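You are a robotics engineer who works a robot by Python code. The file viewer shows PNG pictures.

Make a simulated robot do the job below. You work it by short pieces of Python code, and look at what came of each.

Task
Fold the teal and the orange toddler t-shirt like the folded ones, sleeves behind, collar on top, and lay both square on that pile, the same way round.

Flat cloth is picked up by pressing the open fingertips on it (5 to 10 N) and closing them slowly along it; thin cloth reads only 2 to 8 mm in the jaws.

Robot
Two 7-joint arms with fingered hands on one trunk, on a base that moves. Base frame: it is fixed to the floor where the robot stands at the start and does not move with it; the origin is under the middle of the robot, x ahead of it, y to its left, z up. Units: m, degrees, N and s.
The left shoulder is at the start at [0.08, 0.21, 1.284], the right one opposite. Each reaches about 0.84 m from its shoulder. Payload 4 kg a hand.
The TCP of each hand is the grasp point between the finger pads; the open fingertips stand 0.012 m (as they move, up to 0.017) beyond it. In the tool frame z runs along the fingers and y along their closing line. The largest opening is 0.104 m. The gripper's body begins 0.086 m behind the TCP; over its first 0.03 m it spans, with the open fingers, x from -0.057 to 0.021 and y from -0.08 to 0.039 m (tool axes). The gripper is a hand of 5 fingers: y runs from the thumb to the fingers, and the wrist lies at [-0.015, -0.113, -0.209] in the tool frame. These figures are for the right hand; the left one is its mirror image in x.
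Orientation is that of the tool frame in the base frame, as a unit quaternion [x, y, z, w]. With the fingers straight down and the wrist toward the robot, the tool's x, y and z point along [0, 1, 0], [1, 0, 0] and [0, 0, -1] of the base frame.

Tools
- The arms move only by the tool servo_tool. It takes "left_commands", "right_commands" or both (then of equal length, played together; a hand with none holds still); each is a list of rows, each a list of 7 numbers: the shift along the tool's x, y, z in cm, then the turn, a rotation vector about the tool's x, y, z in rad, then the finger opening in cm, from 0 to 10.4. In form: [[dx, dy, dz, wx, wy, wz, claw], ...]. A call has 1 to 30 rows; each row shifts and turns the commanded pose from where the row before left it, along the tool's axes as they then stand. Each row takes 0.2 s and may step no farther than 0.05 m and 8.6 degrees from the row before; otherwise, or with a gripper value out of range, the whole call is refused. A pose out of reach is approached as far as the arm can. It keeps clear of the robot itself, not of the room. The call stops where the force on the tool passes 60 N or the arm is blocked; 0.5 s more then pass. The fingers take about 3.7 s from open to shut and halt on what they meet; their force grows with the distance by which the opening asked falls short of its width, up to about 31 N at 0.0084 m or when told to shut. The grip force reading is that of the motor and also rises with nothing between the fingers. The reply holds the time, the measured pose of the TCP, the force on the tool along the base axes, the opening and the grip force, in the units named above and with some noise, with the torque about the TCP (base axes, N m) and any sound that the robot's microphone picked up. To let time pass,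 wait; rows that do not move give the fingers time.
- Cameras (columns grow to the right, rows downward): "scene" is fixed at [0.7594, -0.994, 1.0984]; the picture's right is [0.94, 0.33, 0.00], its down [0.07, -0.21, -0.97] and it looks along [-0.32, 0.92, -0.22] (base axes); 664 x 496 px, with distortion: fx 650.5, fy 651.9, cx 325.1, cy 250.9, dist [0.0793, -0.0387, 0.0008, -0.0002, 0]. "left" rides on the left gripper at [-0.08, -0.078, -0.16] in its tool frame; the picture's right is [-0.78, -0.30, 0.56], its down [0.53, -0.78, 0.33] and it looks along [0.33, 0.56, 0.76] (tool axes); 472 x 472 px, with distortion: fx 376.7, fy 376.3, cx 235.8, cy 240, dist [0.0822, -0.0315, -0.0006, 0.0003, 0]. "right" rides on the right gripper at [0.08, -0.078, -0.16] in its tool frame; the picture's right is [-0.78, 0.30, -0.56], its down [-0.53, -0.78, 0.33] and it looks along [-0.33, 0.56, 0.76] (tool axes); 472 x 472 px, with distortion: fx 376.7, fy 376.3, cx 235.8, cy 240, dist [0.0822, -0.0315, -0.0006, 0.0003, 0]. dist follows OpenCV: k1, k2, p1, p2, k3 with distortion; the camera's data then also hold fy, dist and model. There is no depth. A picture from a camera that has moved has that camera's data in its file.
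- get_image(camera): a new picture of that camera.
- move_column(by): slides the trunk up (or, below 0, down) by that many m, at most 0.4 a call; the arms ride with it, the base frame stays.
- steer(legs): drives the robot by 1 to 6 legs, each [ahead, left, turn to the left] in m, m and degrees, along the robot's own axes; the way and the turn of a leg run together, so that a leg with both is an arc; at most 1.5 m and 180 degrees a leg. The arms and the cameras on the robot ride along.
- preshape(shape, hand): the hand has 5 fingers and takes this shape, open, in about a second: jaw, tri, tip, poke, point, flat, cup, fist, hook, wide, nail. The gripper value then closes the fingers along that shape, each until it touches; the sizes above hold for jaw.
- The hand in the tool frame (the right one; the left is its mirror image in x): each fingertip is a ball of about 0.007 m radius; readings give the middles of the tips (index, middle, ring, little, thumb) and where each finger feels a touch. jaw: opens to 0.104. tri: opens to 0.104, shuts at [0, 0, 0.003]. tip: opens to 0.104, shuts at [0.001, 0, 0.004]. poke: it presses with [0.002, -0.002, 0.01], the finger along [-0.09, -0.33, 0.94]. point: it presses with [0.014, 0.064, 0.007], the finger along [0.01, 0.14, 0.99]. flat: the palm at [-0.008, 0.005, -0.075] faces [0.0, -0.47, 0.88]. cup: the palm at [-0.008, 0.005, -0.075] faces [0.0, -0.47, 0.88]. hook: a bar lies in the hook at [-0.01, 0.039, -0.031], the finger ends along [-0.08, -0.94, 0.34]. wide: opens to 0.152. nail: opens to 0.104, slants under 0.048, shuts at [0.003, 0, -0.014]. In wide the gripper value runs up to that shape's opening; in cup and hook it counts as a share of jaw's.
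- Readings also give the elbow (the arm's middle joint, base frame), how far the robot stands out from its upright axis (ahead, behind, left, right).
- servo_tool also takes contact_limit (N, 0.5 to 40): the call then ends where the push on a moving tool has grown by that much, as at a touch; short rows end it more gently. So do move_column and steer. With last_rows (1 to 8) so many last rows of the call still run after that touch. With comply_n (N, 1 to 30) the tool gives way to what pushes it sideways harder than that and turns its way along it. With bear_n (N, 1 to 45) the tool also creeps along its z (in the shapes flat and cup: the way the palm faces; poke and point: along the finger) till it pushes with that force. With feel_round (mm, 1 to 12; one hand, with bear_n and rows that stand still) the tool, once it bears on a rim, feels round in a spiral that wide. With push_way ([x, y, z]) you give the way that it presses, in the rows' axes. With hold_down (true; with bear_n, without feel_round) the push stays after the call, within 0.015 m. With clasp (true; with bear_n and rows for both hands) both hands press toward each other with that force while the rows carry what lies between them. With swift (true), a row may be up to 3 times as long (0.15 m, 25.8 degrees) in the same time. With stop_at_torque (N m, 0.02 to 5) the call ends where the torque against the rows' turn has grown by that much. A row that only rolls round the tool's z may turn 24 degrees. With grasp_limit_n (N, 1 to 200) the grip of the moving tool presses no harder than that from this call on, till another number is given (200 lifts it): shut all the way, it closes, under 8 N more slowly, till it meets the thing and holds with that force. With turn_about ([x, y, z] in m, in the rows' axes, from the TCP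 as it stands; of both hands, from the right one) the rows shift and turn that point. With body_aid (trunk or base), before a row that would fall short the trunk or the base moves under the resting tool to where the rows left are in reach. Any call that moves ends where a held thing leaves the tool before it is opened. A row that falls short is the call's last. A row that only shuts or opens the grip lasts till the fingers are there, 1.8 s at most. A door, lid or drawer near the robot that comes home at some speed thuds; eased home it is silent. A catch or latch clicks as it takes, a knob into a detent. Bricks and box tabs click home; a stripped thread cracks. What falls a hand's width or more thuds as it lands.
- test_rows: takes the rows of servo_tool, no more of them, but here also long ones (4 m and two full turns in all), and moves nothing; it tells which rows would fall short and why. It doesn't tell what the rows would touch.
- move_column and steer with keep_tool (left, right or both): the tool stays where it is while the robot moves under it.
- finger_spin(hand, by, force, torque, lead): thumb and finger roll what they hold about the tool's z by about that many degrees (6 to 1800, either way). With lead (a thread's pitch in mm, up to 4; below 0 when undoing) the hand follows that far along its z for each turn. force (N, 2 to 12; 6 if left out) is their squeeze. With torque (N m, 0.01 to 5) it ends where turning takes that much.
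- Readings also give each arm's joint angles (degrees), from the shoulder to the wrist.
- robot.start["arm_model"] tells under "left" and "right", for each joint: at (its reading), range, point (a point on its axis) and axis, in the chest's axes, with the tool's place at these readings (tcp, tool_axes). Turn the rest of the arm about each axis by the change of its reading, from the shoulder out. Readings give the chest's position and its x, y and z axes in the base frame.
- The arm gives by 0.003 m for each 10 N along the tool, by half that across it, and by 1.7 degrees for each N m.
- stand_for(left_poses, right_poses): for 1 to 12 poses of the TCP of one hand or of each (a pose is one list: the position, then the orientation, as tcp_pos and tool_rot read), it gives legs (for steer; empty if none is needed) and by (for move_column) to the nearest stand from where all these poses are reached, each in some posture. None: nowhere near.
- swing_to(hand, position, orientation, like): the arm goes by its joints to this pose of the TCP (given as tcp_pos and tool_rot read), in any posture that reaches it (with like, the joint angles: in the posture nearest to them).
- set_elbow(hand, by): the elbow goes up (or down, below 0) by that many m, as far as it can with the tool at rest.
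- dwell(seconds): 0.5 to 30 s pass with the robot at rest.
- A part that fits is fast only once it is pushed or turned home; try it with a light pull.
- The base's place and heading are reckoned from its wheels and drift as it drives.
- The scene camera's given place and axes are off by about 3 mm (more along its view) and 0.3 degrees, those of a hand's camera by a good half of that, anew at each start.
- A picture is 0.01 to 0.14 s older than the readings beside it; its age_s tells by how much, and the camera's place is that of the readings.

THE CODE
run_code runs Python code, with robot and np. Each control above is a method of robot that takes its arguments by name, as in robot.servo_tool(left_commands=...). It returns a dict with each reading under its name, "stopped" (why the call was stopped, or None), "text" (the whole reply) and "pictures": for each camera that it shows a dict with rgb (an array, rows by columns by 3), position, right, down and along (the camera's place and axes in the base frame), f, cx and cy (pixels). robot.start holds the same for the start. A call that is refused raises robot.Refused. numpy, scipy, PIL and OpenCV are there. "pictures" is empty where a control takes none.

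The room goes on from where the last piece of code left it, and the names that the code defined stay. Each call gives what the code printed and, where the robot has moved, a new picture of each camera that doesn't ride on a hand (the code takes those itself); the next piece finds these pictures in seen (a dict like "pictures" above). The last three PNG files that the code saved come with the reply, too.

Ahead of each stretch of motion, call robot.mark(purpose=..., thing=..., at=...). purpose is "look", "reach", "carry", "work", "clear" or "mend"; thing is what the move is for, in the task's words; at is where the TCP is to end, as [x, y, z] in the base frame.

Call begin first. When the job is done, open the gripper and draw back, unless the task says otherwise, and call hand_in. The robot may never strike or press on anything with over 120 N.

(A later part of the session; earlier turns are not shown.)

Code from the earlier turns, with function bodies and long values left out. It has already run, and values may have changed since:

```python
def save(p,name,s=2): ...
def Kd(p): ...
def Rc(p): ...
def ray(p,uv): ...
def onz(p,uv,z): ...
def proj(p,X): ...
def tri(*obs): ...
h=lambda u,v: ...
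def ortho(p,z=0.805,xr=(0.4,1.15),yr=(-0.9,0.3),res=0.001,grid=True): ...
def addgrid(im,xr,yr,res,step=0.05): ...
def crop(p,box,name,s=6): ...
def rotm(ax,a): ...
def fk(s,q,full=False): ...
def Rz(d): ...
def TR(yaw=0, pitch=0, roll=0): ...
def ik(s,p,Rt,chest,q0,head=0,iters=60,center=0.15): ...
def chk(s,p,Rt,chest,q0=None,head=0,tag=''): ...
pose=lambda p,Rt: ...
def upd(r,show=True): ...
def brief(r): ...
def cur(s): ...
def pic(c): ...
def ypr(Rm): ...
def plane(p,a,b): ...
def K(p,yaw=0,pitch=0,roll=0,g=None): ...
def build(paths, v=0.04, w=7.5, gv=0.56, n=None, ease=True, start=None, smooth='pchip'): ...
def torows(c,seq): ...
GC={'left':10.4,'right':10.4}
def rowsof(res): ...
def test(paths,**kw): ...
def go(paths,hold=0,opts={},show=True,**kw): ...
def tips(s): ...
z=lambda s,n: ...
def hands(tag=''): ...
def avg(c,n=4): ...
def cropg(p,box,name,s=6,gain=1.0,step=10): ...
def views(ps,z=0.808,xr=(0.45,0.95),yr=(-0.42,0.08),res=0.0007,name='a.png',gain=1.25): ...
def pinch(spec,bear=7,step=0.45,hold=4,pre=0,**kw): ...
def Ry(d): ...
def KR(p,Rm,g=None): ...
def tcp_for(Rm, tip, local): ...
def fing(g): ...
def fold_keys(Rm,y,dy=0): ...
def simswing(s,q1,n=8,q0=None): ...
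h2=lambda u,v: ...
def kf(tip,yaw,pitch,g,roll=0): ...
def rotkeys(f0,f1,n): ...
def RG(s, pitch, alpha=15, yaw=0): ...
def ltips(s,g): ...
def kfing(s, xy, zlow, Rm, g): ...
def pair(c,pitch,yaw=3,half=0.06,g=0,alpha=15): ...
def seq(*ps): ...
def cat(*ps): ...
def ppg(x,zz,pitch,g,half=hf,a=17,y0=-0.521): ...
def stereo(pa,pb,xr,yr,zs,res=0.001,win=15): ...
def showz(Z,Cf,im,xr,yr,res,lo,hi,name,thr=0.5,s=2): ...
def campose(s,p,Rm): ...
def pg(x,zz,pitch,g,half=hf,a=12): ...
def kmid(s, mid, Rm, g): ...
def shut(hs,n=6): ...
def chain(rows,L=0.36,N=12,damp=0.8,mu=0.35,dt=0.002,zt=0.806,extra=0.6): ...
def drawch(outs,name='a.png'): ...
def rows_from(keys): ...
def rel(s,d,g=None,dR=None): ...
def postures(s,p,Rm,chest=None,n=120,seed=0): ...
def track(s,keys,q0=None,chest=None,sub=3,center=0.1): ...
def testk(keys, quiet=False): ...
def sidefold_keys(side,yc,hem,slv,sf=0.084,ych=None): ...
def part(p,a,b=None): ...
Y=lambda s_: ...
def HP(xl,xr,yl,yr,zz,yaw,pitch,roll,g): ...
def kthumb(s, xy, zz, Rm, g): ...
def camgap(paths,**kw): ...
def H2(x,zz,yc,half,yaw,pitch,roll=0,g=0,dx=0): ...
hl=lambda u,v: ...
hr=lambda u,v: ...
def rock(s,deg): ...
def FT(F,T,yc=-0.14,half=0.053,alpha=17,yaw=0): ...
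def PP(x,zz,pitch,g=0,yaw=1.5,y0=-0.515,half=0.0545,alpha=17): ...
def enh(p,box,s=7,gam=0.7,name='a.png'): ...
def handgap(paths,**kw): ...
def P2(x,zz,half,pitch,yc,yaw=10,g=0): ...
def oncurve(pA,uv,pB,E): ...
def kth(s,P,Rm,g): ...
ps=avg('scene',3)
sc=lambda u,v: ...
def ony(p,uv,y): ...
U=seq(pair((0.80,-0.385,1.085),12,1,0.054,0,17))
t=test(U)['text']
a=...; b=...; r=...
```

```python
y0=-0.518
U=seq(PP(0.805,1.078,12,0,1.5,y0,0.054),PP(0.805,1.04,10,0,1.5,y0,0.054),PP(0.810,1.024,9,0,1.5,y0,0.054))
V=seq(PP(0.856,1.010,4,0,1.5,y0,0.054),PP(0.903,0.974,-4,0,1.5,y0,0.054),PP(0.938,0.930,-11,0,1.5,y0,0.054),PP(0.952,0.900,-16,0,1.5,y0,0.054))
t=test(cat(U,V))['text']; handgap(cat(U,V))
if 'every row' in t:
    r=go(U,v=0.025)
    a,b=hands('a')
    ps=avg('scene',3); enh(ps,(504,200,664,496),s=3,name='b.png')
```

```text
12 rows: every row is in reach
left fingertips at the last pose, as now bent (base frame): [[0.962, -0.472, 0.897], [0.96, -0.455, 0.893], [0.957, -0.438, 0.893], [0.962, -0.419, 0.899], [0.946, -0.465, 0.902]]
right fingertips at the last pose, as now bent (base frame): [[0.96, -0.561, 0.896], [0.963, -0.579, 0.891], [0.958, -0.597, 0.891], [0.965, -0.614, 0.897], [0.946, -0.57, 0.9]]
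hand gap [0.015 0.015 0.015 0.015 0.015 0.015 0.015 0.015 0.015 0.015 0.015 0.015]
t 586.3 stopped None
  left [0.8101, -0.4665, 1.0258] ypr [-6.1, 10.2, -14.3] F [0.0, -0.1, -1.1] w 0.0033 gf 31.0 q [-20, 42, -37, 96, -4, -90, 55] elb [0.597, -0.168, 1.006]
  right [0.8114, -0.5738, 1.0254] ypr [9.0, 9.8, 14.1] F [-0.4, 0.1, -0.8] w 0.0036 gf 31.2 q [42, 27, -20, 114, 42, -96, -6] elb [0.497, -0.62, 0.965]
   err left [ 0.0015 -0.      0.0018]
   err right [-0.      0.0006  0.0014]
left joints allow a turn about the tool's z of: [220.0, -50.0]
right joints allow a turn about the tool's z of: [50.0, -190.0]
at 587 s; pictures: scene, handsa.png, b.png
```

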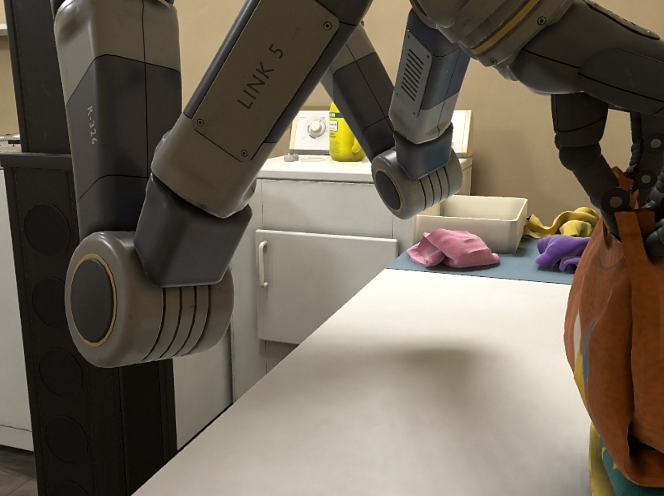

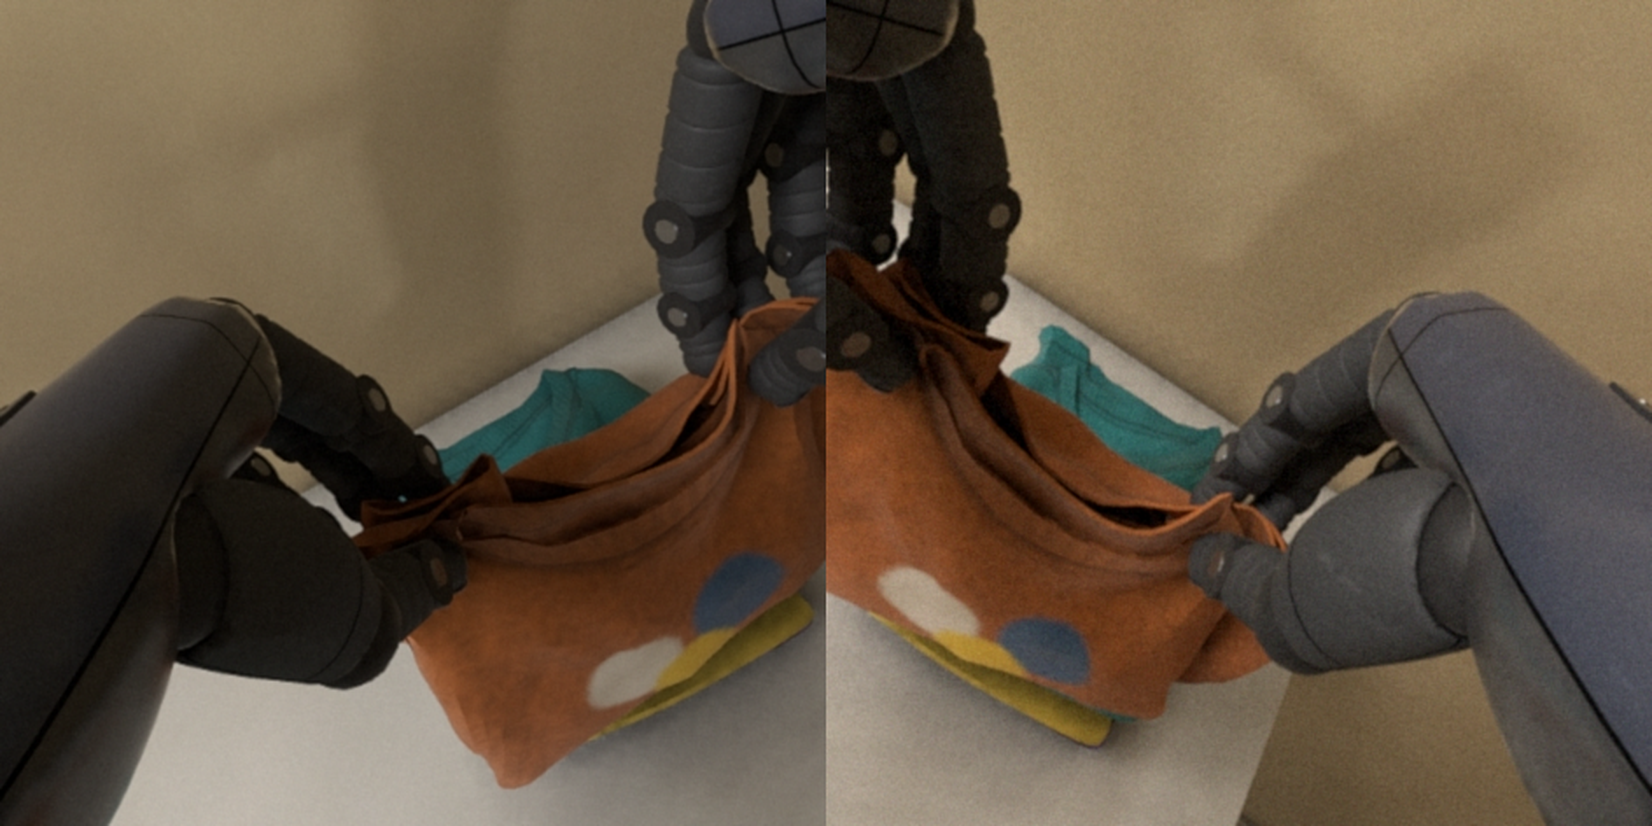

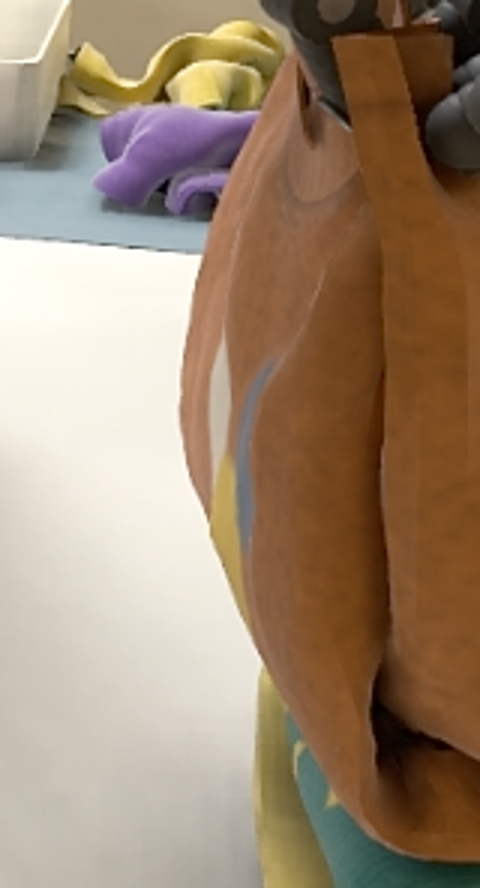

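```python
V=seq(PP(0.822,1.014,8,0,1.5,y0,0.054),PP(0.856,1.003,4,0,1.5,y0,0.054),PP(0.903,0.972,-4,0,1.5,y0,0.054))
r=go(V,v=0.022)
a,b=hands('a')
ps=avg('scene',3); enh(ps,(504,200,664,496),s=3,name='b.png')
```

```text
t 588.5 stopped None
  left [0.9014, -0.4641, 0.9715] ypr [-5.8, -3.0, -15.8] F [0.5, -2.2, -2.2] w 0.0033 gf 30.9 q [-19, 51, -28, 68, 11, -79, 46] elb [0.63, -0.178, 1.038]
  right [0.9038, -0.572, 0.9715] ypr [9.0, -2.8, 15.5] F [-0.6, -0.4, 0.4] w 0.0036 gf 30.6 q [32, 41, -23, 84, 38, -90, -3] elb [0.564, -0.639, 1.003]
   err left [-0.0002 -0.0001 -0.0005]
   err right [-0.0006 -0.     -0.0005]
left joints allow a turn about the tool's z of: [100.0, -70.0]
right joints allow a turn about the tool's z of: [70.0, -100.0]
at 589 s; pictures: scene, handsa.png, b.png
```

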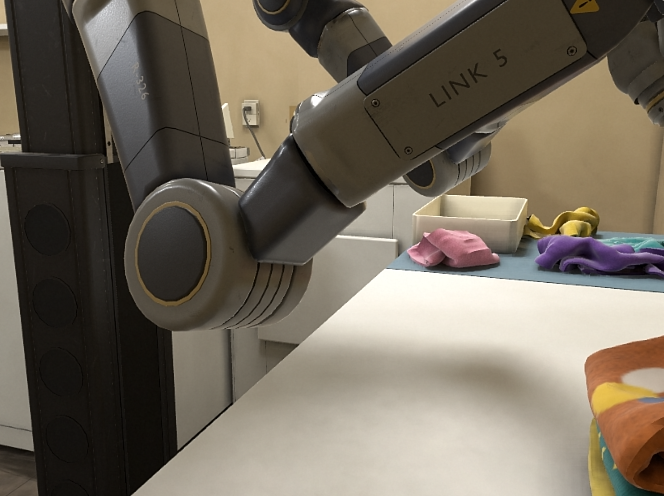

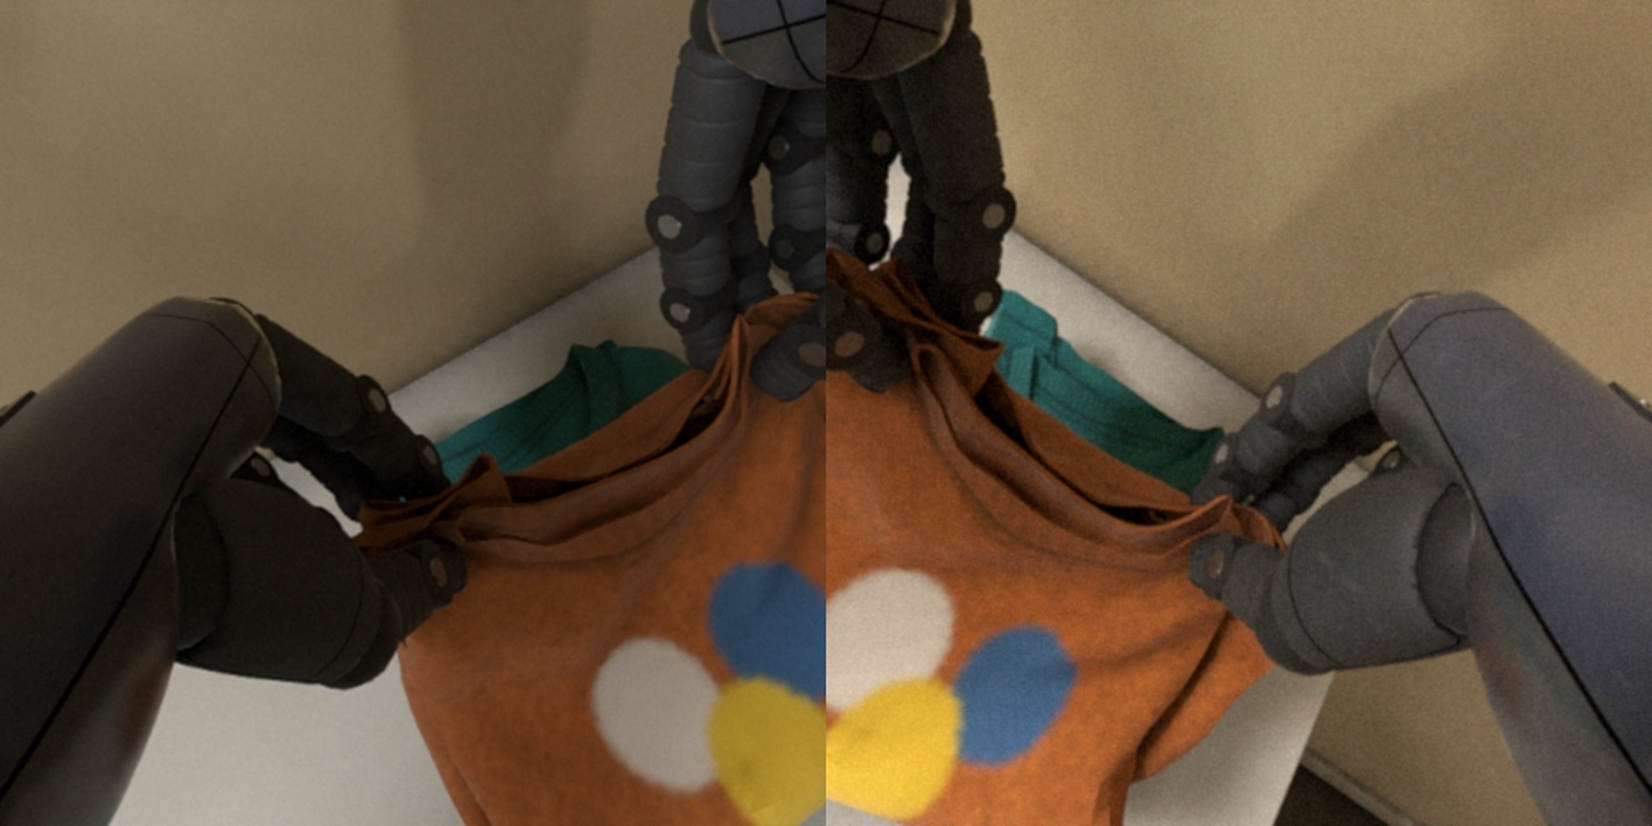

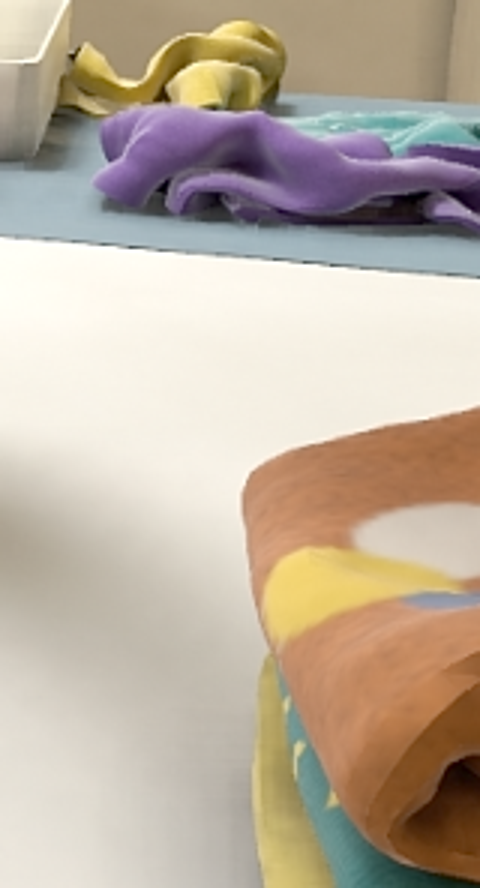

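```python
sc=lambda u,v:(504+(u+0.5)/3-0.5,200+(v+0.5)/3-0.5)
for nm,uv,y in[('or L',(244,500),-0.44),('or mid',(275,650),-0.52),('or R',(365,835),-0.595),('yellow L',(258,690),-0.435),('yellow mid',(258,830),-0.50),('teal',(320,850),-0.55)]:
    print(nm,ony(ps,sc(*uv),y).round(3))
a,b=avg('left',3),avg('right',3)
views([a,b],z=0.90,xr=(0.76,1.08),yr=(-0.66,-0.38),res=0.0004,name='a.png',gain=1.3)
print('print',tri((a,hl(715,700)),(b,hr(828,712))),tri((a,hl(655,715)),(b,hr(888,640))))
print('teal collar R tip',tri((a,hl(572,345)),(b,hr(1220,430))))
```

```text
or L [ 0.795 -0.44   0.884]
or mid [ 0.799 -0.52   0.878]
or R [ 0.812 -0.595  0.876]
yellow L [ 0.803 -0.435  0.826]
yellow mid [ 0.8  -0.5   0.82]
teal [ 0.809 -0.55   0.846]
print (array([ 0.8287641 , -0.51042279,  0.96049909]), [0.0062, 0.0062]) (array([ 0.84289852, -0.49689823,  0.8821708 ]), [0.002, 0.002])
teal collar R tip (array([ 0.99499694, -0.55547599,  0.86806906]), [0.0006, 0.0006])
at 589 s; pictures: a.png
```

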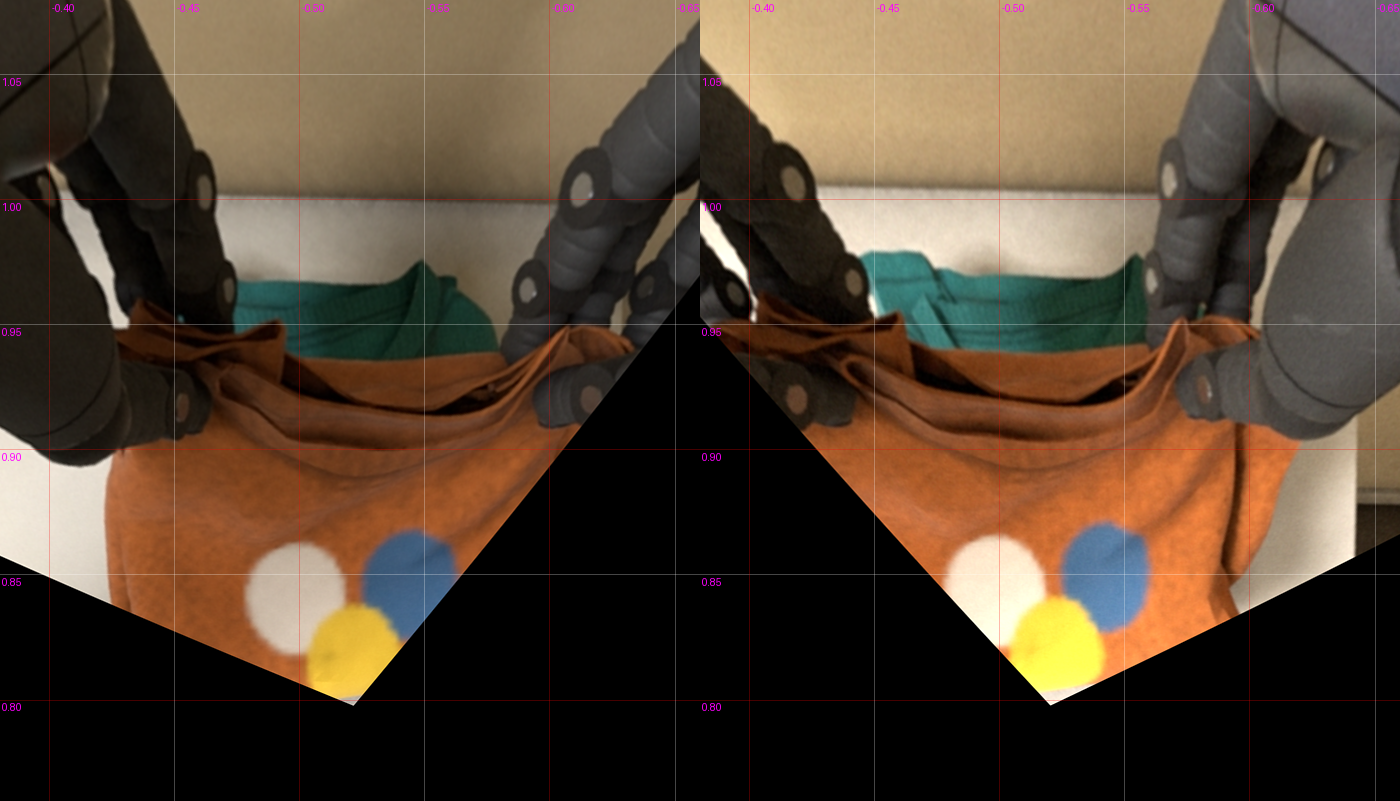

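```python
V=seq(PP(0.940,0.934,-11,0,0.7,y0,0.054),PP(0.958,0.902,-16,0,0.3,y0,0.054))
r=go(V,v=0.02)
a,b=hands('a')
ps=avg('scene',3); enh(ps,(504,200,664,496),s=3,name='b.png')
views([a,b],z=0.895,xr=(0.76,1.08),yr=(-0.66,-0.38),res=0.0004,name='a.png',gain=1.3)
print(tips('left'));print(tips('right'))
```

```text
t 590.5 stopped None
  left [0.9578, -0.4635, 0.9025] ypr [-7.3, -14.8, -17.6] F [1.9, 0.1, -1.9] w 0.0033 gf 30.7 q [-22, 63, -22, 31, 22, -66, 34] elb [0.66, -0.206, 1.089]
  right [0.9579, -0.5717, 0.9013] ypr [7.7, -15.1, 17.6] F [-0.1, 0.0, 1.2] w 0.0036 gf 31.6 q [24, 52, -23, 52, 37, -82, -5] elb [0.617, -0.633, 1.043]
   err left [0.0001 0.0002 0.0005]
   err right [-0.0004  0.     -0.0007]
left joints allow a turn about the tool's z of: [50.0, -30.0]
right joints allow a turn about the tool's z of: [90.0, -40.0]
[[ 0.9668 -0.4727  0.8979]
 [ 0.9653 -0.4563  0.8934]
 [ 0.9629 -0.4379  0.8941]
 [ 0.9684 -0.4195  0.8997]
 [ 0.9514 -0.4654  0.9024]]
[[ 0.9668 -0.5631  0.8969]
 [ 0.9669 -0.579   0.8927]
 [ 0.963  -0.5985  0.8919]
 [ 0.9688 -0.6153  0.8985]
 [ 0.9516 -0.5717  0.9012]]
at 591 s; pictures: scene, handsa.png, b.png, a.png
```

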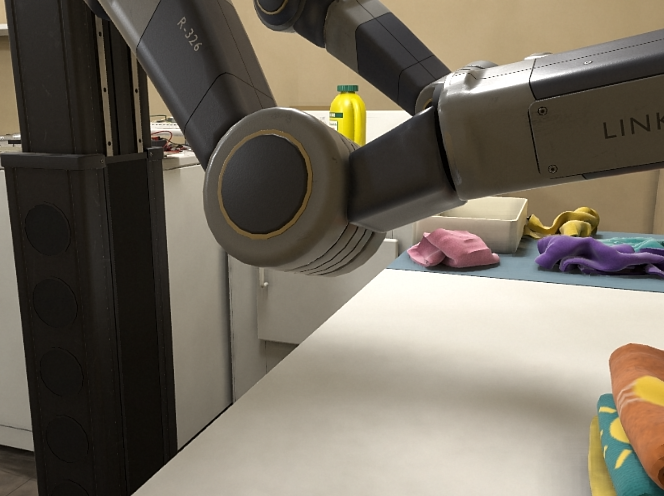

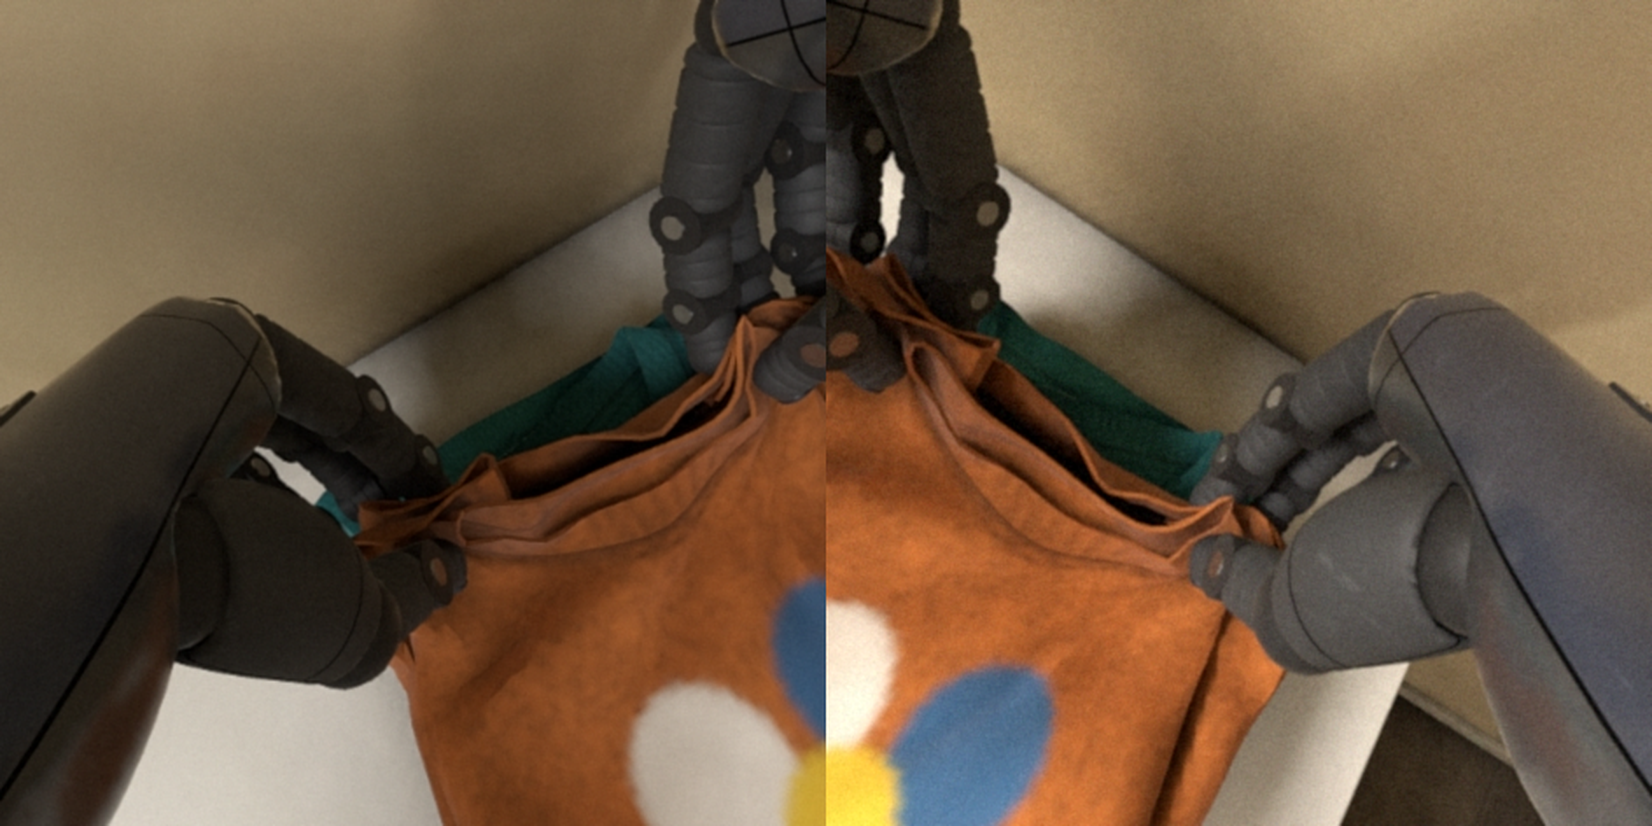

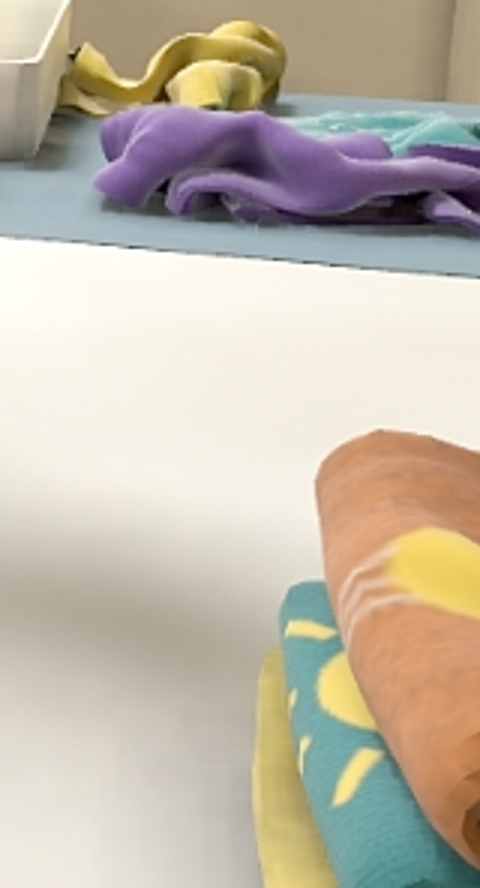

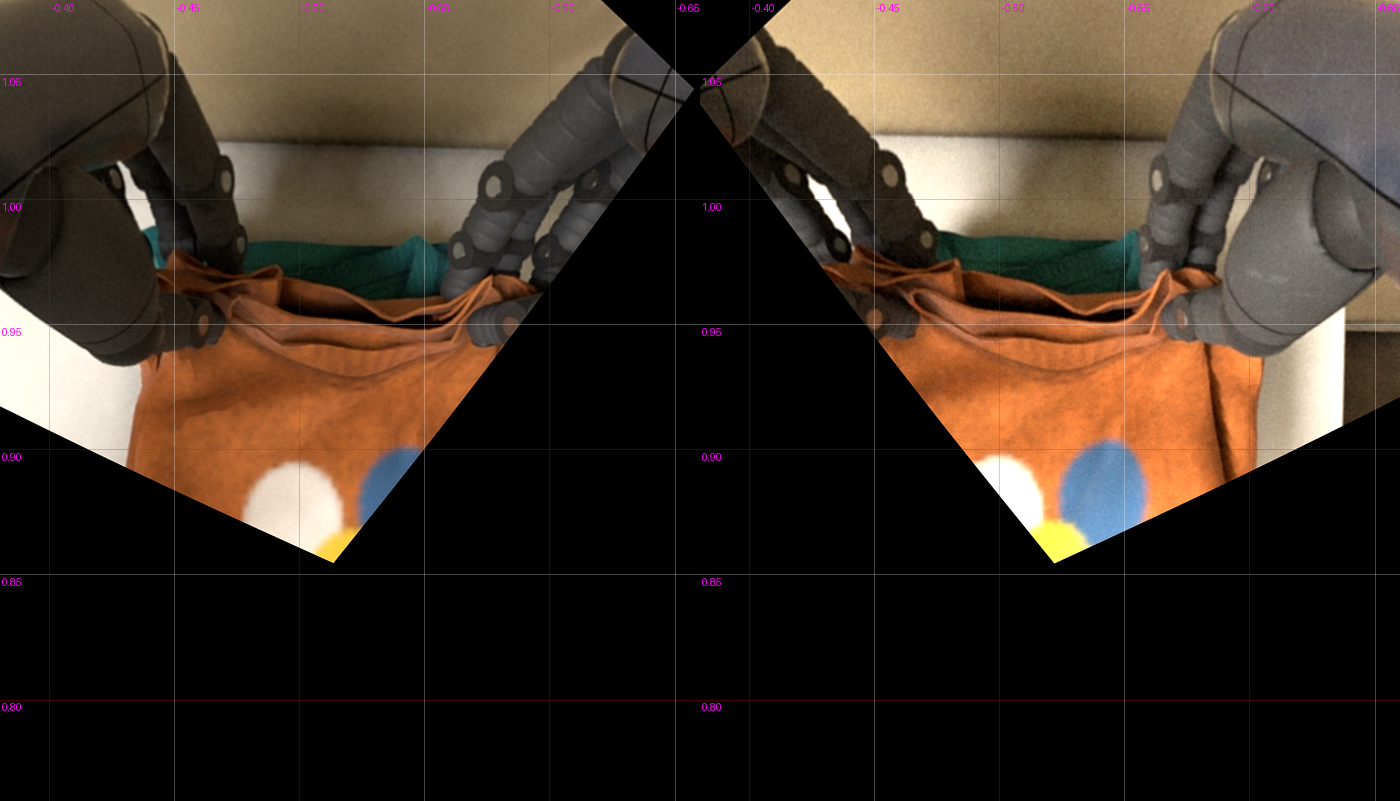

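```python
robot.mark(purpose='clear',thing='folded orange t-shirt',at=[0.994,-0.571,0.925])
V=seq(PP(0.963,0.897,-15,1.5,0.3,y0,0.054),PP(0.976,0.897,-11,2.8,0.3,y0,0.054),PP(0.995,0.901,-3,3.2,0.3,y0,0.054),PP(0.995,0.925,0,3.2,0.3,y0,0.054))
t=test(V)['text']
if 'every row' in t:
    r=go(V,v=0.02)
    a,b=hands('a')
    ps=avg('scene',3); enh(ps,(504,200,664,496),s=3,name='b.png')
    views([a,b],z=0.89,xr=(0.76,1.08),yr=(-0.66,-0.38),res=0.0004,name='a.png',gain=1.3)
```

```text
9 rows: every row is in reach
left fingertips at the last pose, as now bent (base frame): [[1.005, -0.472, 0.922], [1.005, -0.456, 0.918], [1.002, -0.438, 0.917], [1.005, -0.42, 0.925], [0.988, -0.465, 0.923]]
right fingertips at the last pose, as now bent (base frame): [[1.004, -0.563, 0.923], [1.007, -0.58, 0.919], [1.003, -0.598, 0.918], [1.007, -0.615, 0.926], [0.989, -0.572, 0.923]]
t 593.1 stopped None
  left [0.9948, -0.4634, 0.9242] ypr [-6.9, 0.7, -15.0] F [0.9, -1.3, -1.6] w 0.0324 gf 0.1 q [-19, 60, -29, 40, 15, -56, 39] elb [0.656, -0.19, 1.075]
  right [0.9956, -0.5712, 0.9256] ypr [7.9, 0.9, 15.1] F [-0.2, -0.3, -0.6] w 0.0311 gf 0.0 q [25, 49, -23, 60, 39, -70, -9] elb [0.602, -0.634, 1.028]
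   err left [ 0.0001  0.0001 -0.0008]
   err right [0.0003 0.0003 0.0006]
left joints allow a turn about the tool's z of: [60.0, -40.0]
right joints allow a turn about the tool's z of: [110.0, -50.0]
at 593 s; pictures: scene, handsa.png, b.png, a.png
```

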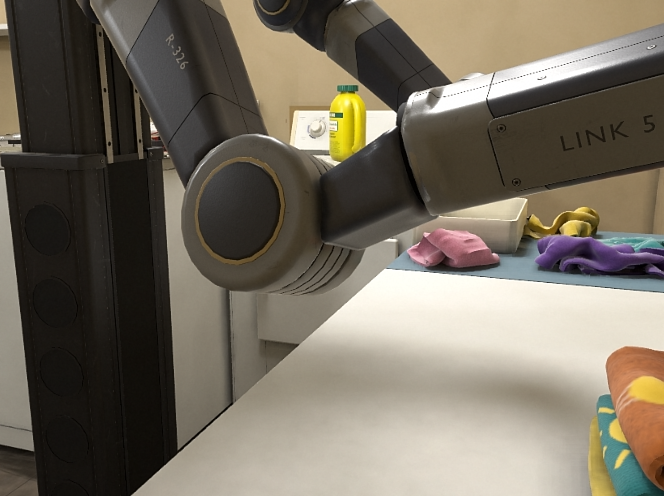

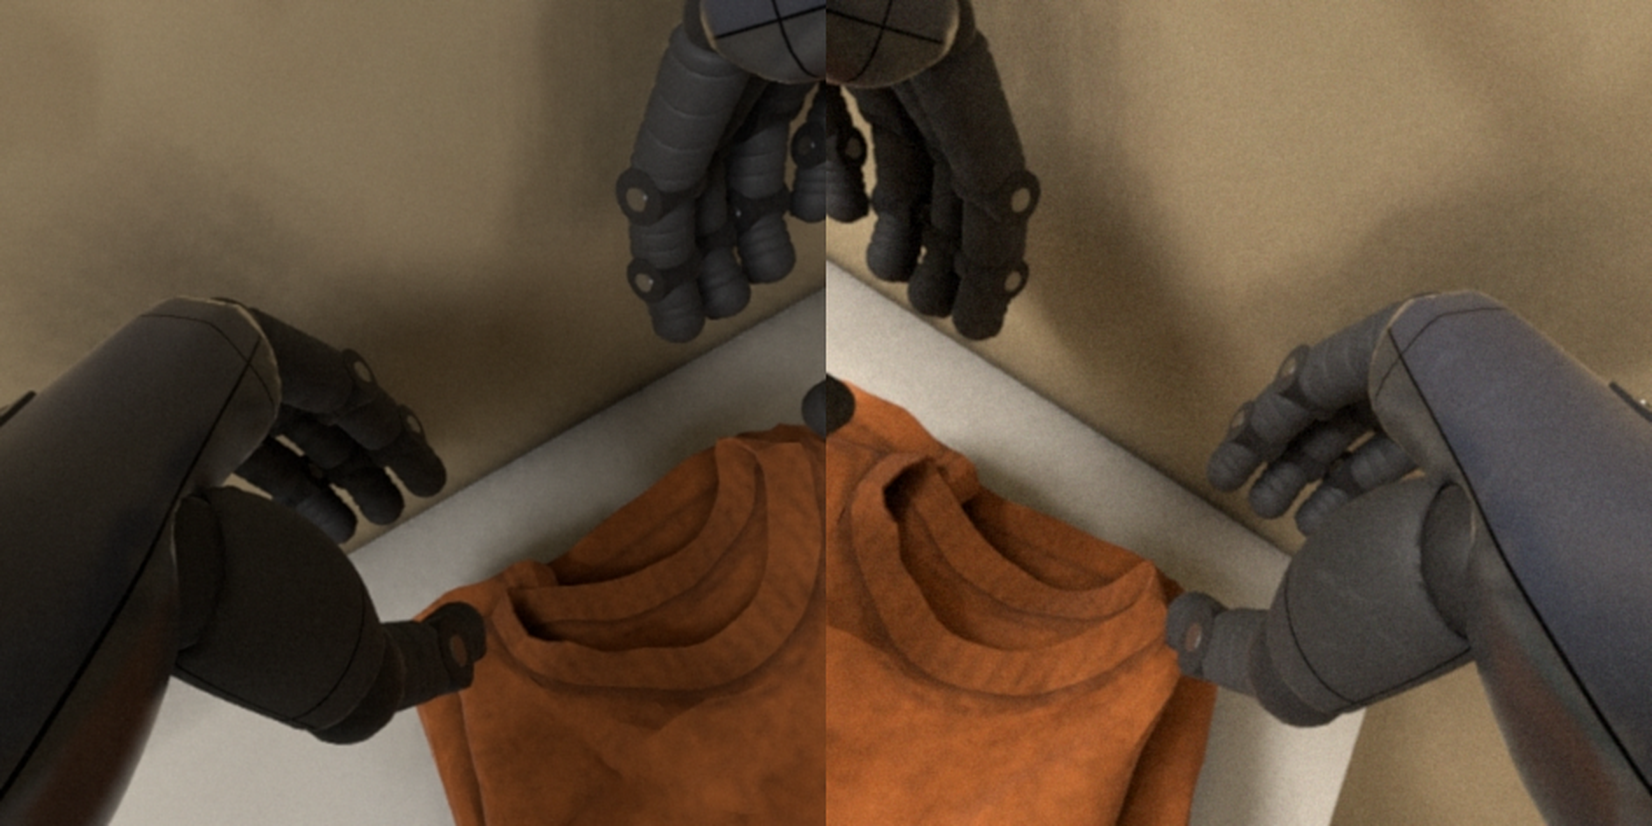

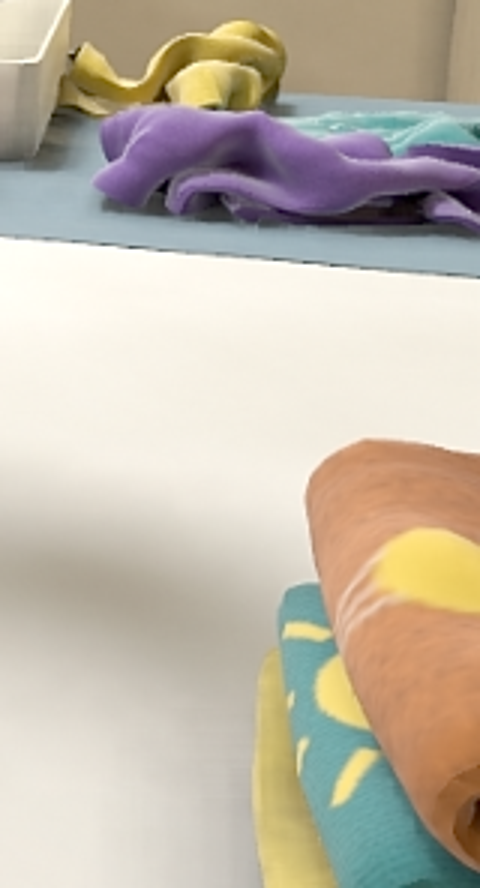

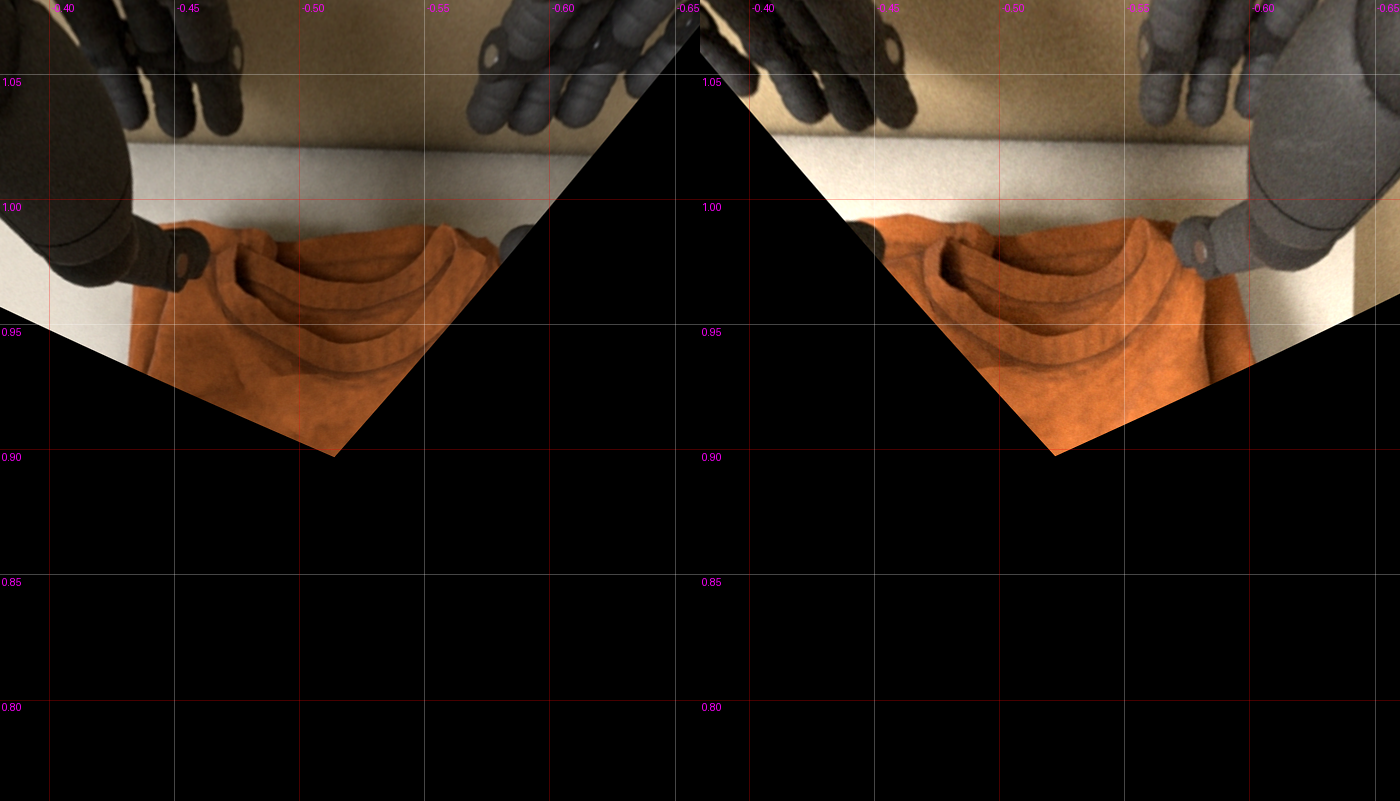

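```python
robot.mark(purpose='reach',thing='top of the pile of folded t-shirts',at=[0.905,-0.579,0.85])
V=seq(PP(0.965,0.965,6,3.6,0.3,y0,0.056),H2(0.875,0.975,y0,0.066,15,18,7,5.0))
t=test(V)['text']; handgap(V)
if 'every row' in t:
    r=go(V,v=0.035)
    a,b=hands('a')
    views([a,b],z=0.89,xr=(0.76,1.08),yr=(-0.66,-0.38),res=0.0004,name='a.png',gain=1.3)
```

```text
6 rows: every row is in reach
left fingertips at the last pose, as now bent (base frame): [[0.895, -0.464, 0.979], [0.9, -0.448, 0.977], [0.905, -0.432, 0.979], [0.907, -0.415, 0.989], [0.853, -0.447, 0.964]]
right fingertips at the last pose, as now bent (base frame): [[0.895, -0.572, 0.978], [0.9, -0.588, 0.976], [0.904, -0.605, 0.978], [0.908, -0.621, 0.989], [0.854, -0.589, 0.964]]
hand gap [0.015 0.018 0.021 0.026 0.034 0.038]
t 595.1 stopped None
  left [0.875, -0.4517, 0.9747] ypr [-15.3, 18.2, -6.6] F [1.0, -1.8, -0.4] w 0.0498 gf 0.1 q [-13, 37, -39, 87, -7, -69, 42] elb [0.583, -0.141, 0.9909]
  right [0.8749, -0.5839, 0.9746] ypr [14.8, 18.0, 7.2] F [-0.7, 0.4, -0.1] w 0.049 gf 0.0 q [40, 23, -21, 102, 41, -76, -24] elb [0.484, -0.6041, 0.957]
   err left [ 0.      0.0003 -0.0003]
   err right [-0.0001  0.0001 -0.0004]
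left joints allow a turn about the tool's z of: [170.0, -140.0]
right joints allow a turn about the tool's z of: [150.0, -170.0]
at 595 s; pictures: scene, handsa.png, a.png
```

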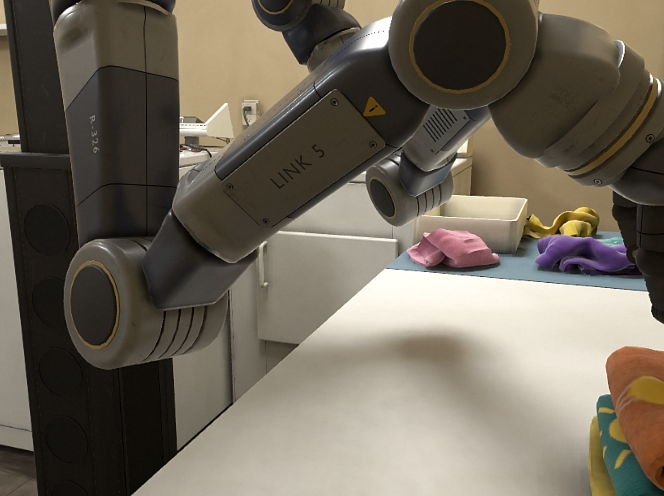

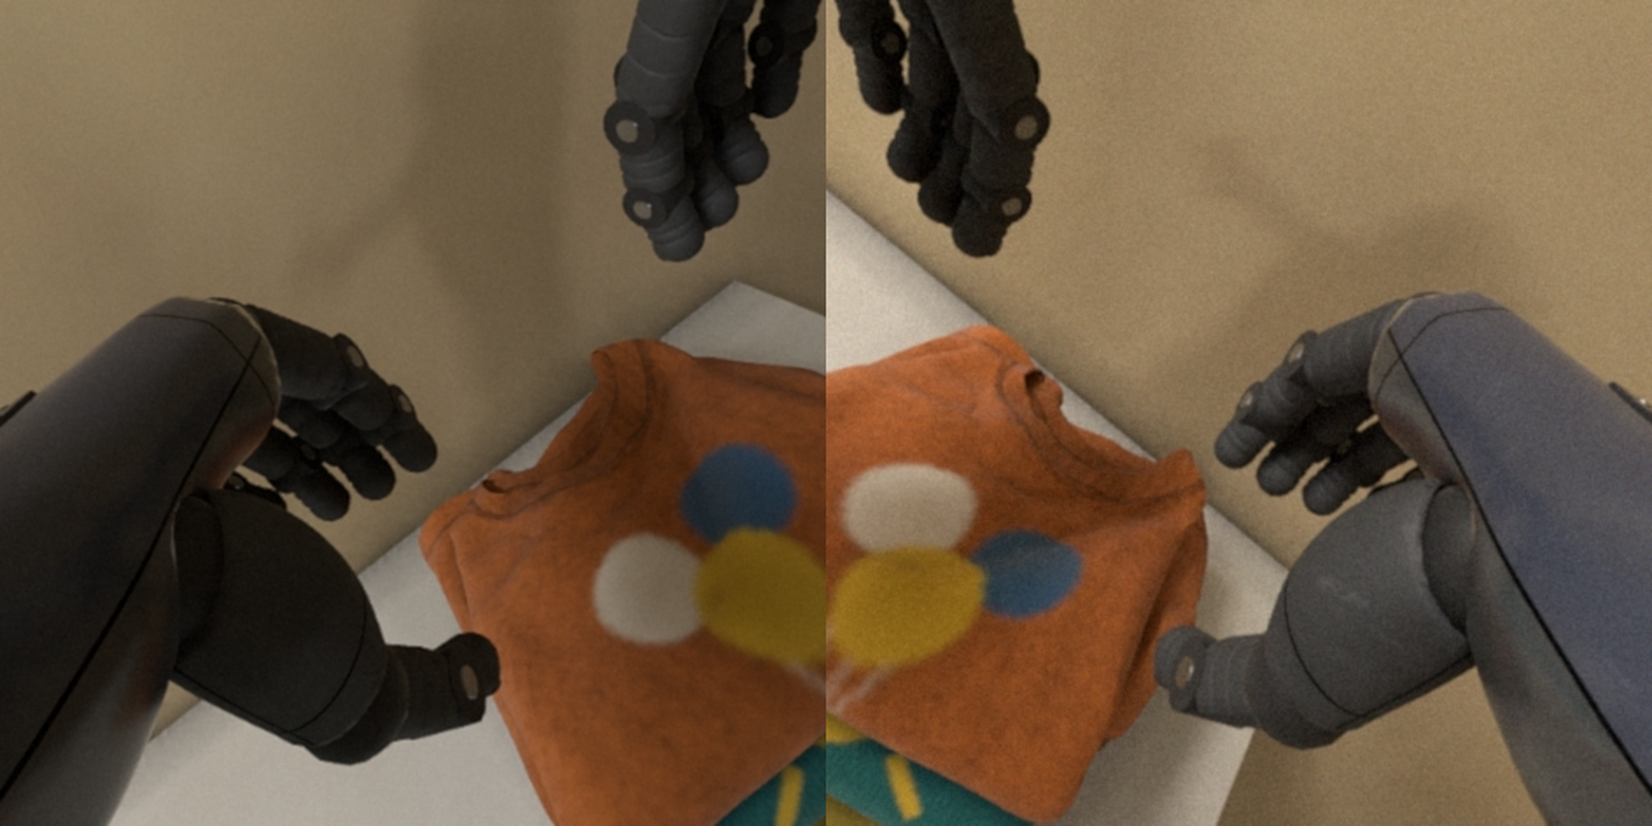

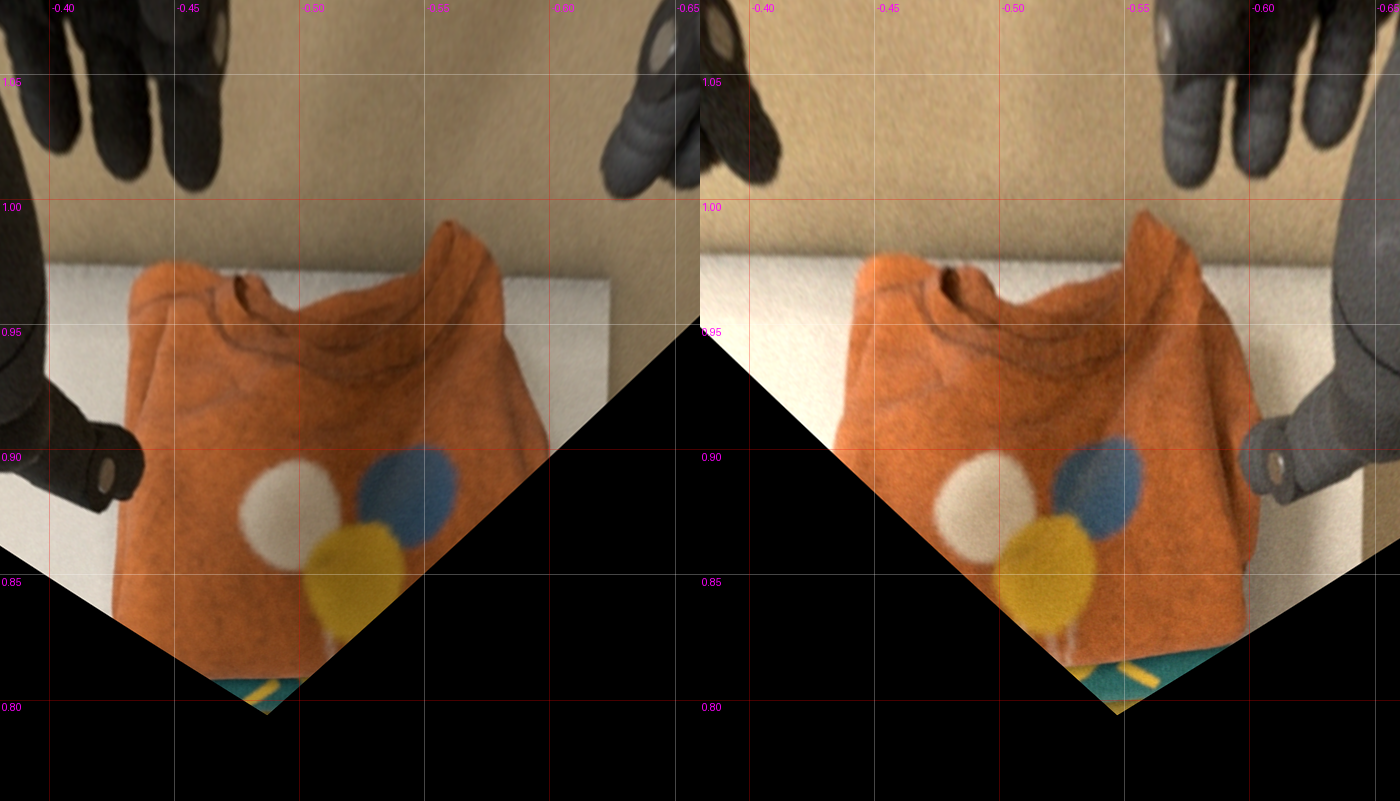

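```python
robot.mark(purpose='work',thing='press the pile of folded t-shirts flat',at=[0.905,-0.578,0.795])
for s in('left','right'):
    upd(robot.preshape(shape='flat',hand=s),False); GC[s]=10.4
yp=-0.517
U=seq(H2(0.895,0.90,yp,0.063,17,27,3,10.4),H2(0.905,0.850,yp,0.061,17,31,0,10.4),H2(0.905,0.832,yp,0.061,17,31,0,10.4))
W=seq(H2(0.905,0.806,yp,0.061,17,30,0,10.4))
t=test(cat(U,W))['text']; handgap(cat(U,W))
if 'every row' in t:
    r=go(U,v=0.03)
    print(tips('left'));print(tips('right'))
    a,b=hands('a')
```

```text
6 rows: every row is in reach
left fingertips at the last pose, as now bent (base frame): [[0.97, -0.488, 0.875], [0.987, -0.469, 0.876], [0.985, -0.447, 0.875], [0.966, -0.417, 0.874], [0.918, -0.503, 0.875]]
right fingertips at the last pose, as now bent (base frame): [[0.969, -0.547, 0.873], [0.986, -0.565, 0.869], [0.983, -0.588, 0.872], [0.966, -0.616, 0.87], [0.916, -0.529, 0.873]]
hand gap [0.036 0.032 0.026 0.013 0.012 0.011]
t 598.8 stopped None
  left [0.9048, -0.4556, 0.8314] ypr [-17.0, 31.3, 0.1] F [0.0, -0.5, -0.2] w 0.096 gf 0.1 q [-16, 27, -43, 63, -45, -39, 72] elb [0.538, -0.135, 0.966]
  right [0.9051, -0.5779, 0.8311] ypr [16.9, 31.2, 0.2] F [0.3, -0.4, -1.0] w 0.0 gf 0.0 q [40, 8, -21, 81, 60, -41, -65] elb [0.427, -0.555, 0.941]
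   err left [-0.0002  0.0004 -0.0006]
   err right [ 0.0001  0.0001 -0.0009]
left joints allow a turn about the tool's z of: [80.0, -100.0]
right joints allow a turn about the tool's z of: [20.0, -180.0]
[[ 0.9674 -0.4866  0.902 ]
 [ 0.9845 -0.4683  0.9039]
 [ 0.9827 -0.445   0.9029]
 [ 0.9643 -0.4156  0.9013]
 [ 0.9166 -0.5021  0.9003]]
[[ 0.9671 -0.5455  0.9013]
 [ 0.985  -0.5651  0.9034]
 [ 0.9818 -0.5886  0.9022]
 [ 0.9646 -0.6177  0.8969]
 [ 0.9161 -0.5331  0.9007]]
at 600 s; pictures: scene, handsa.png
```

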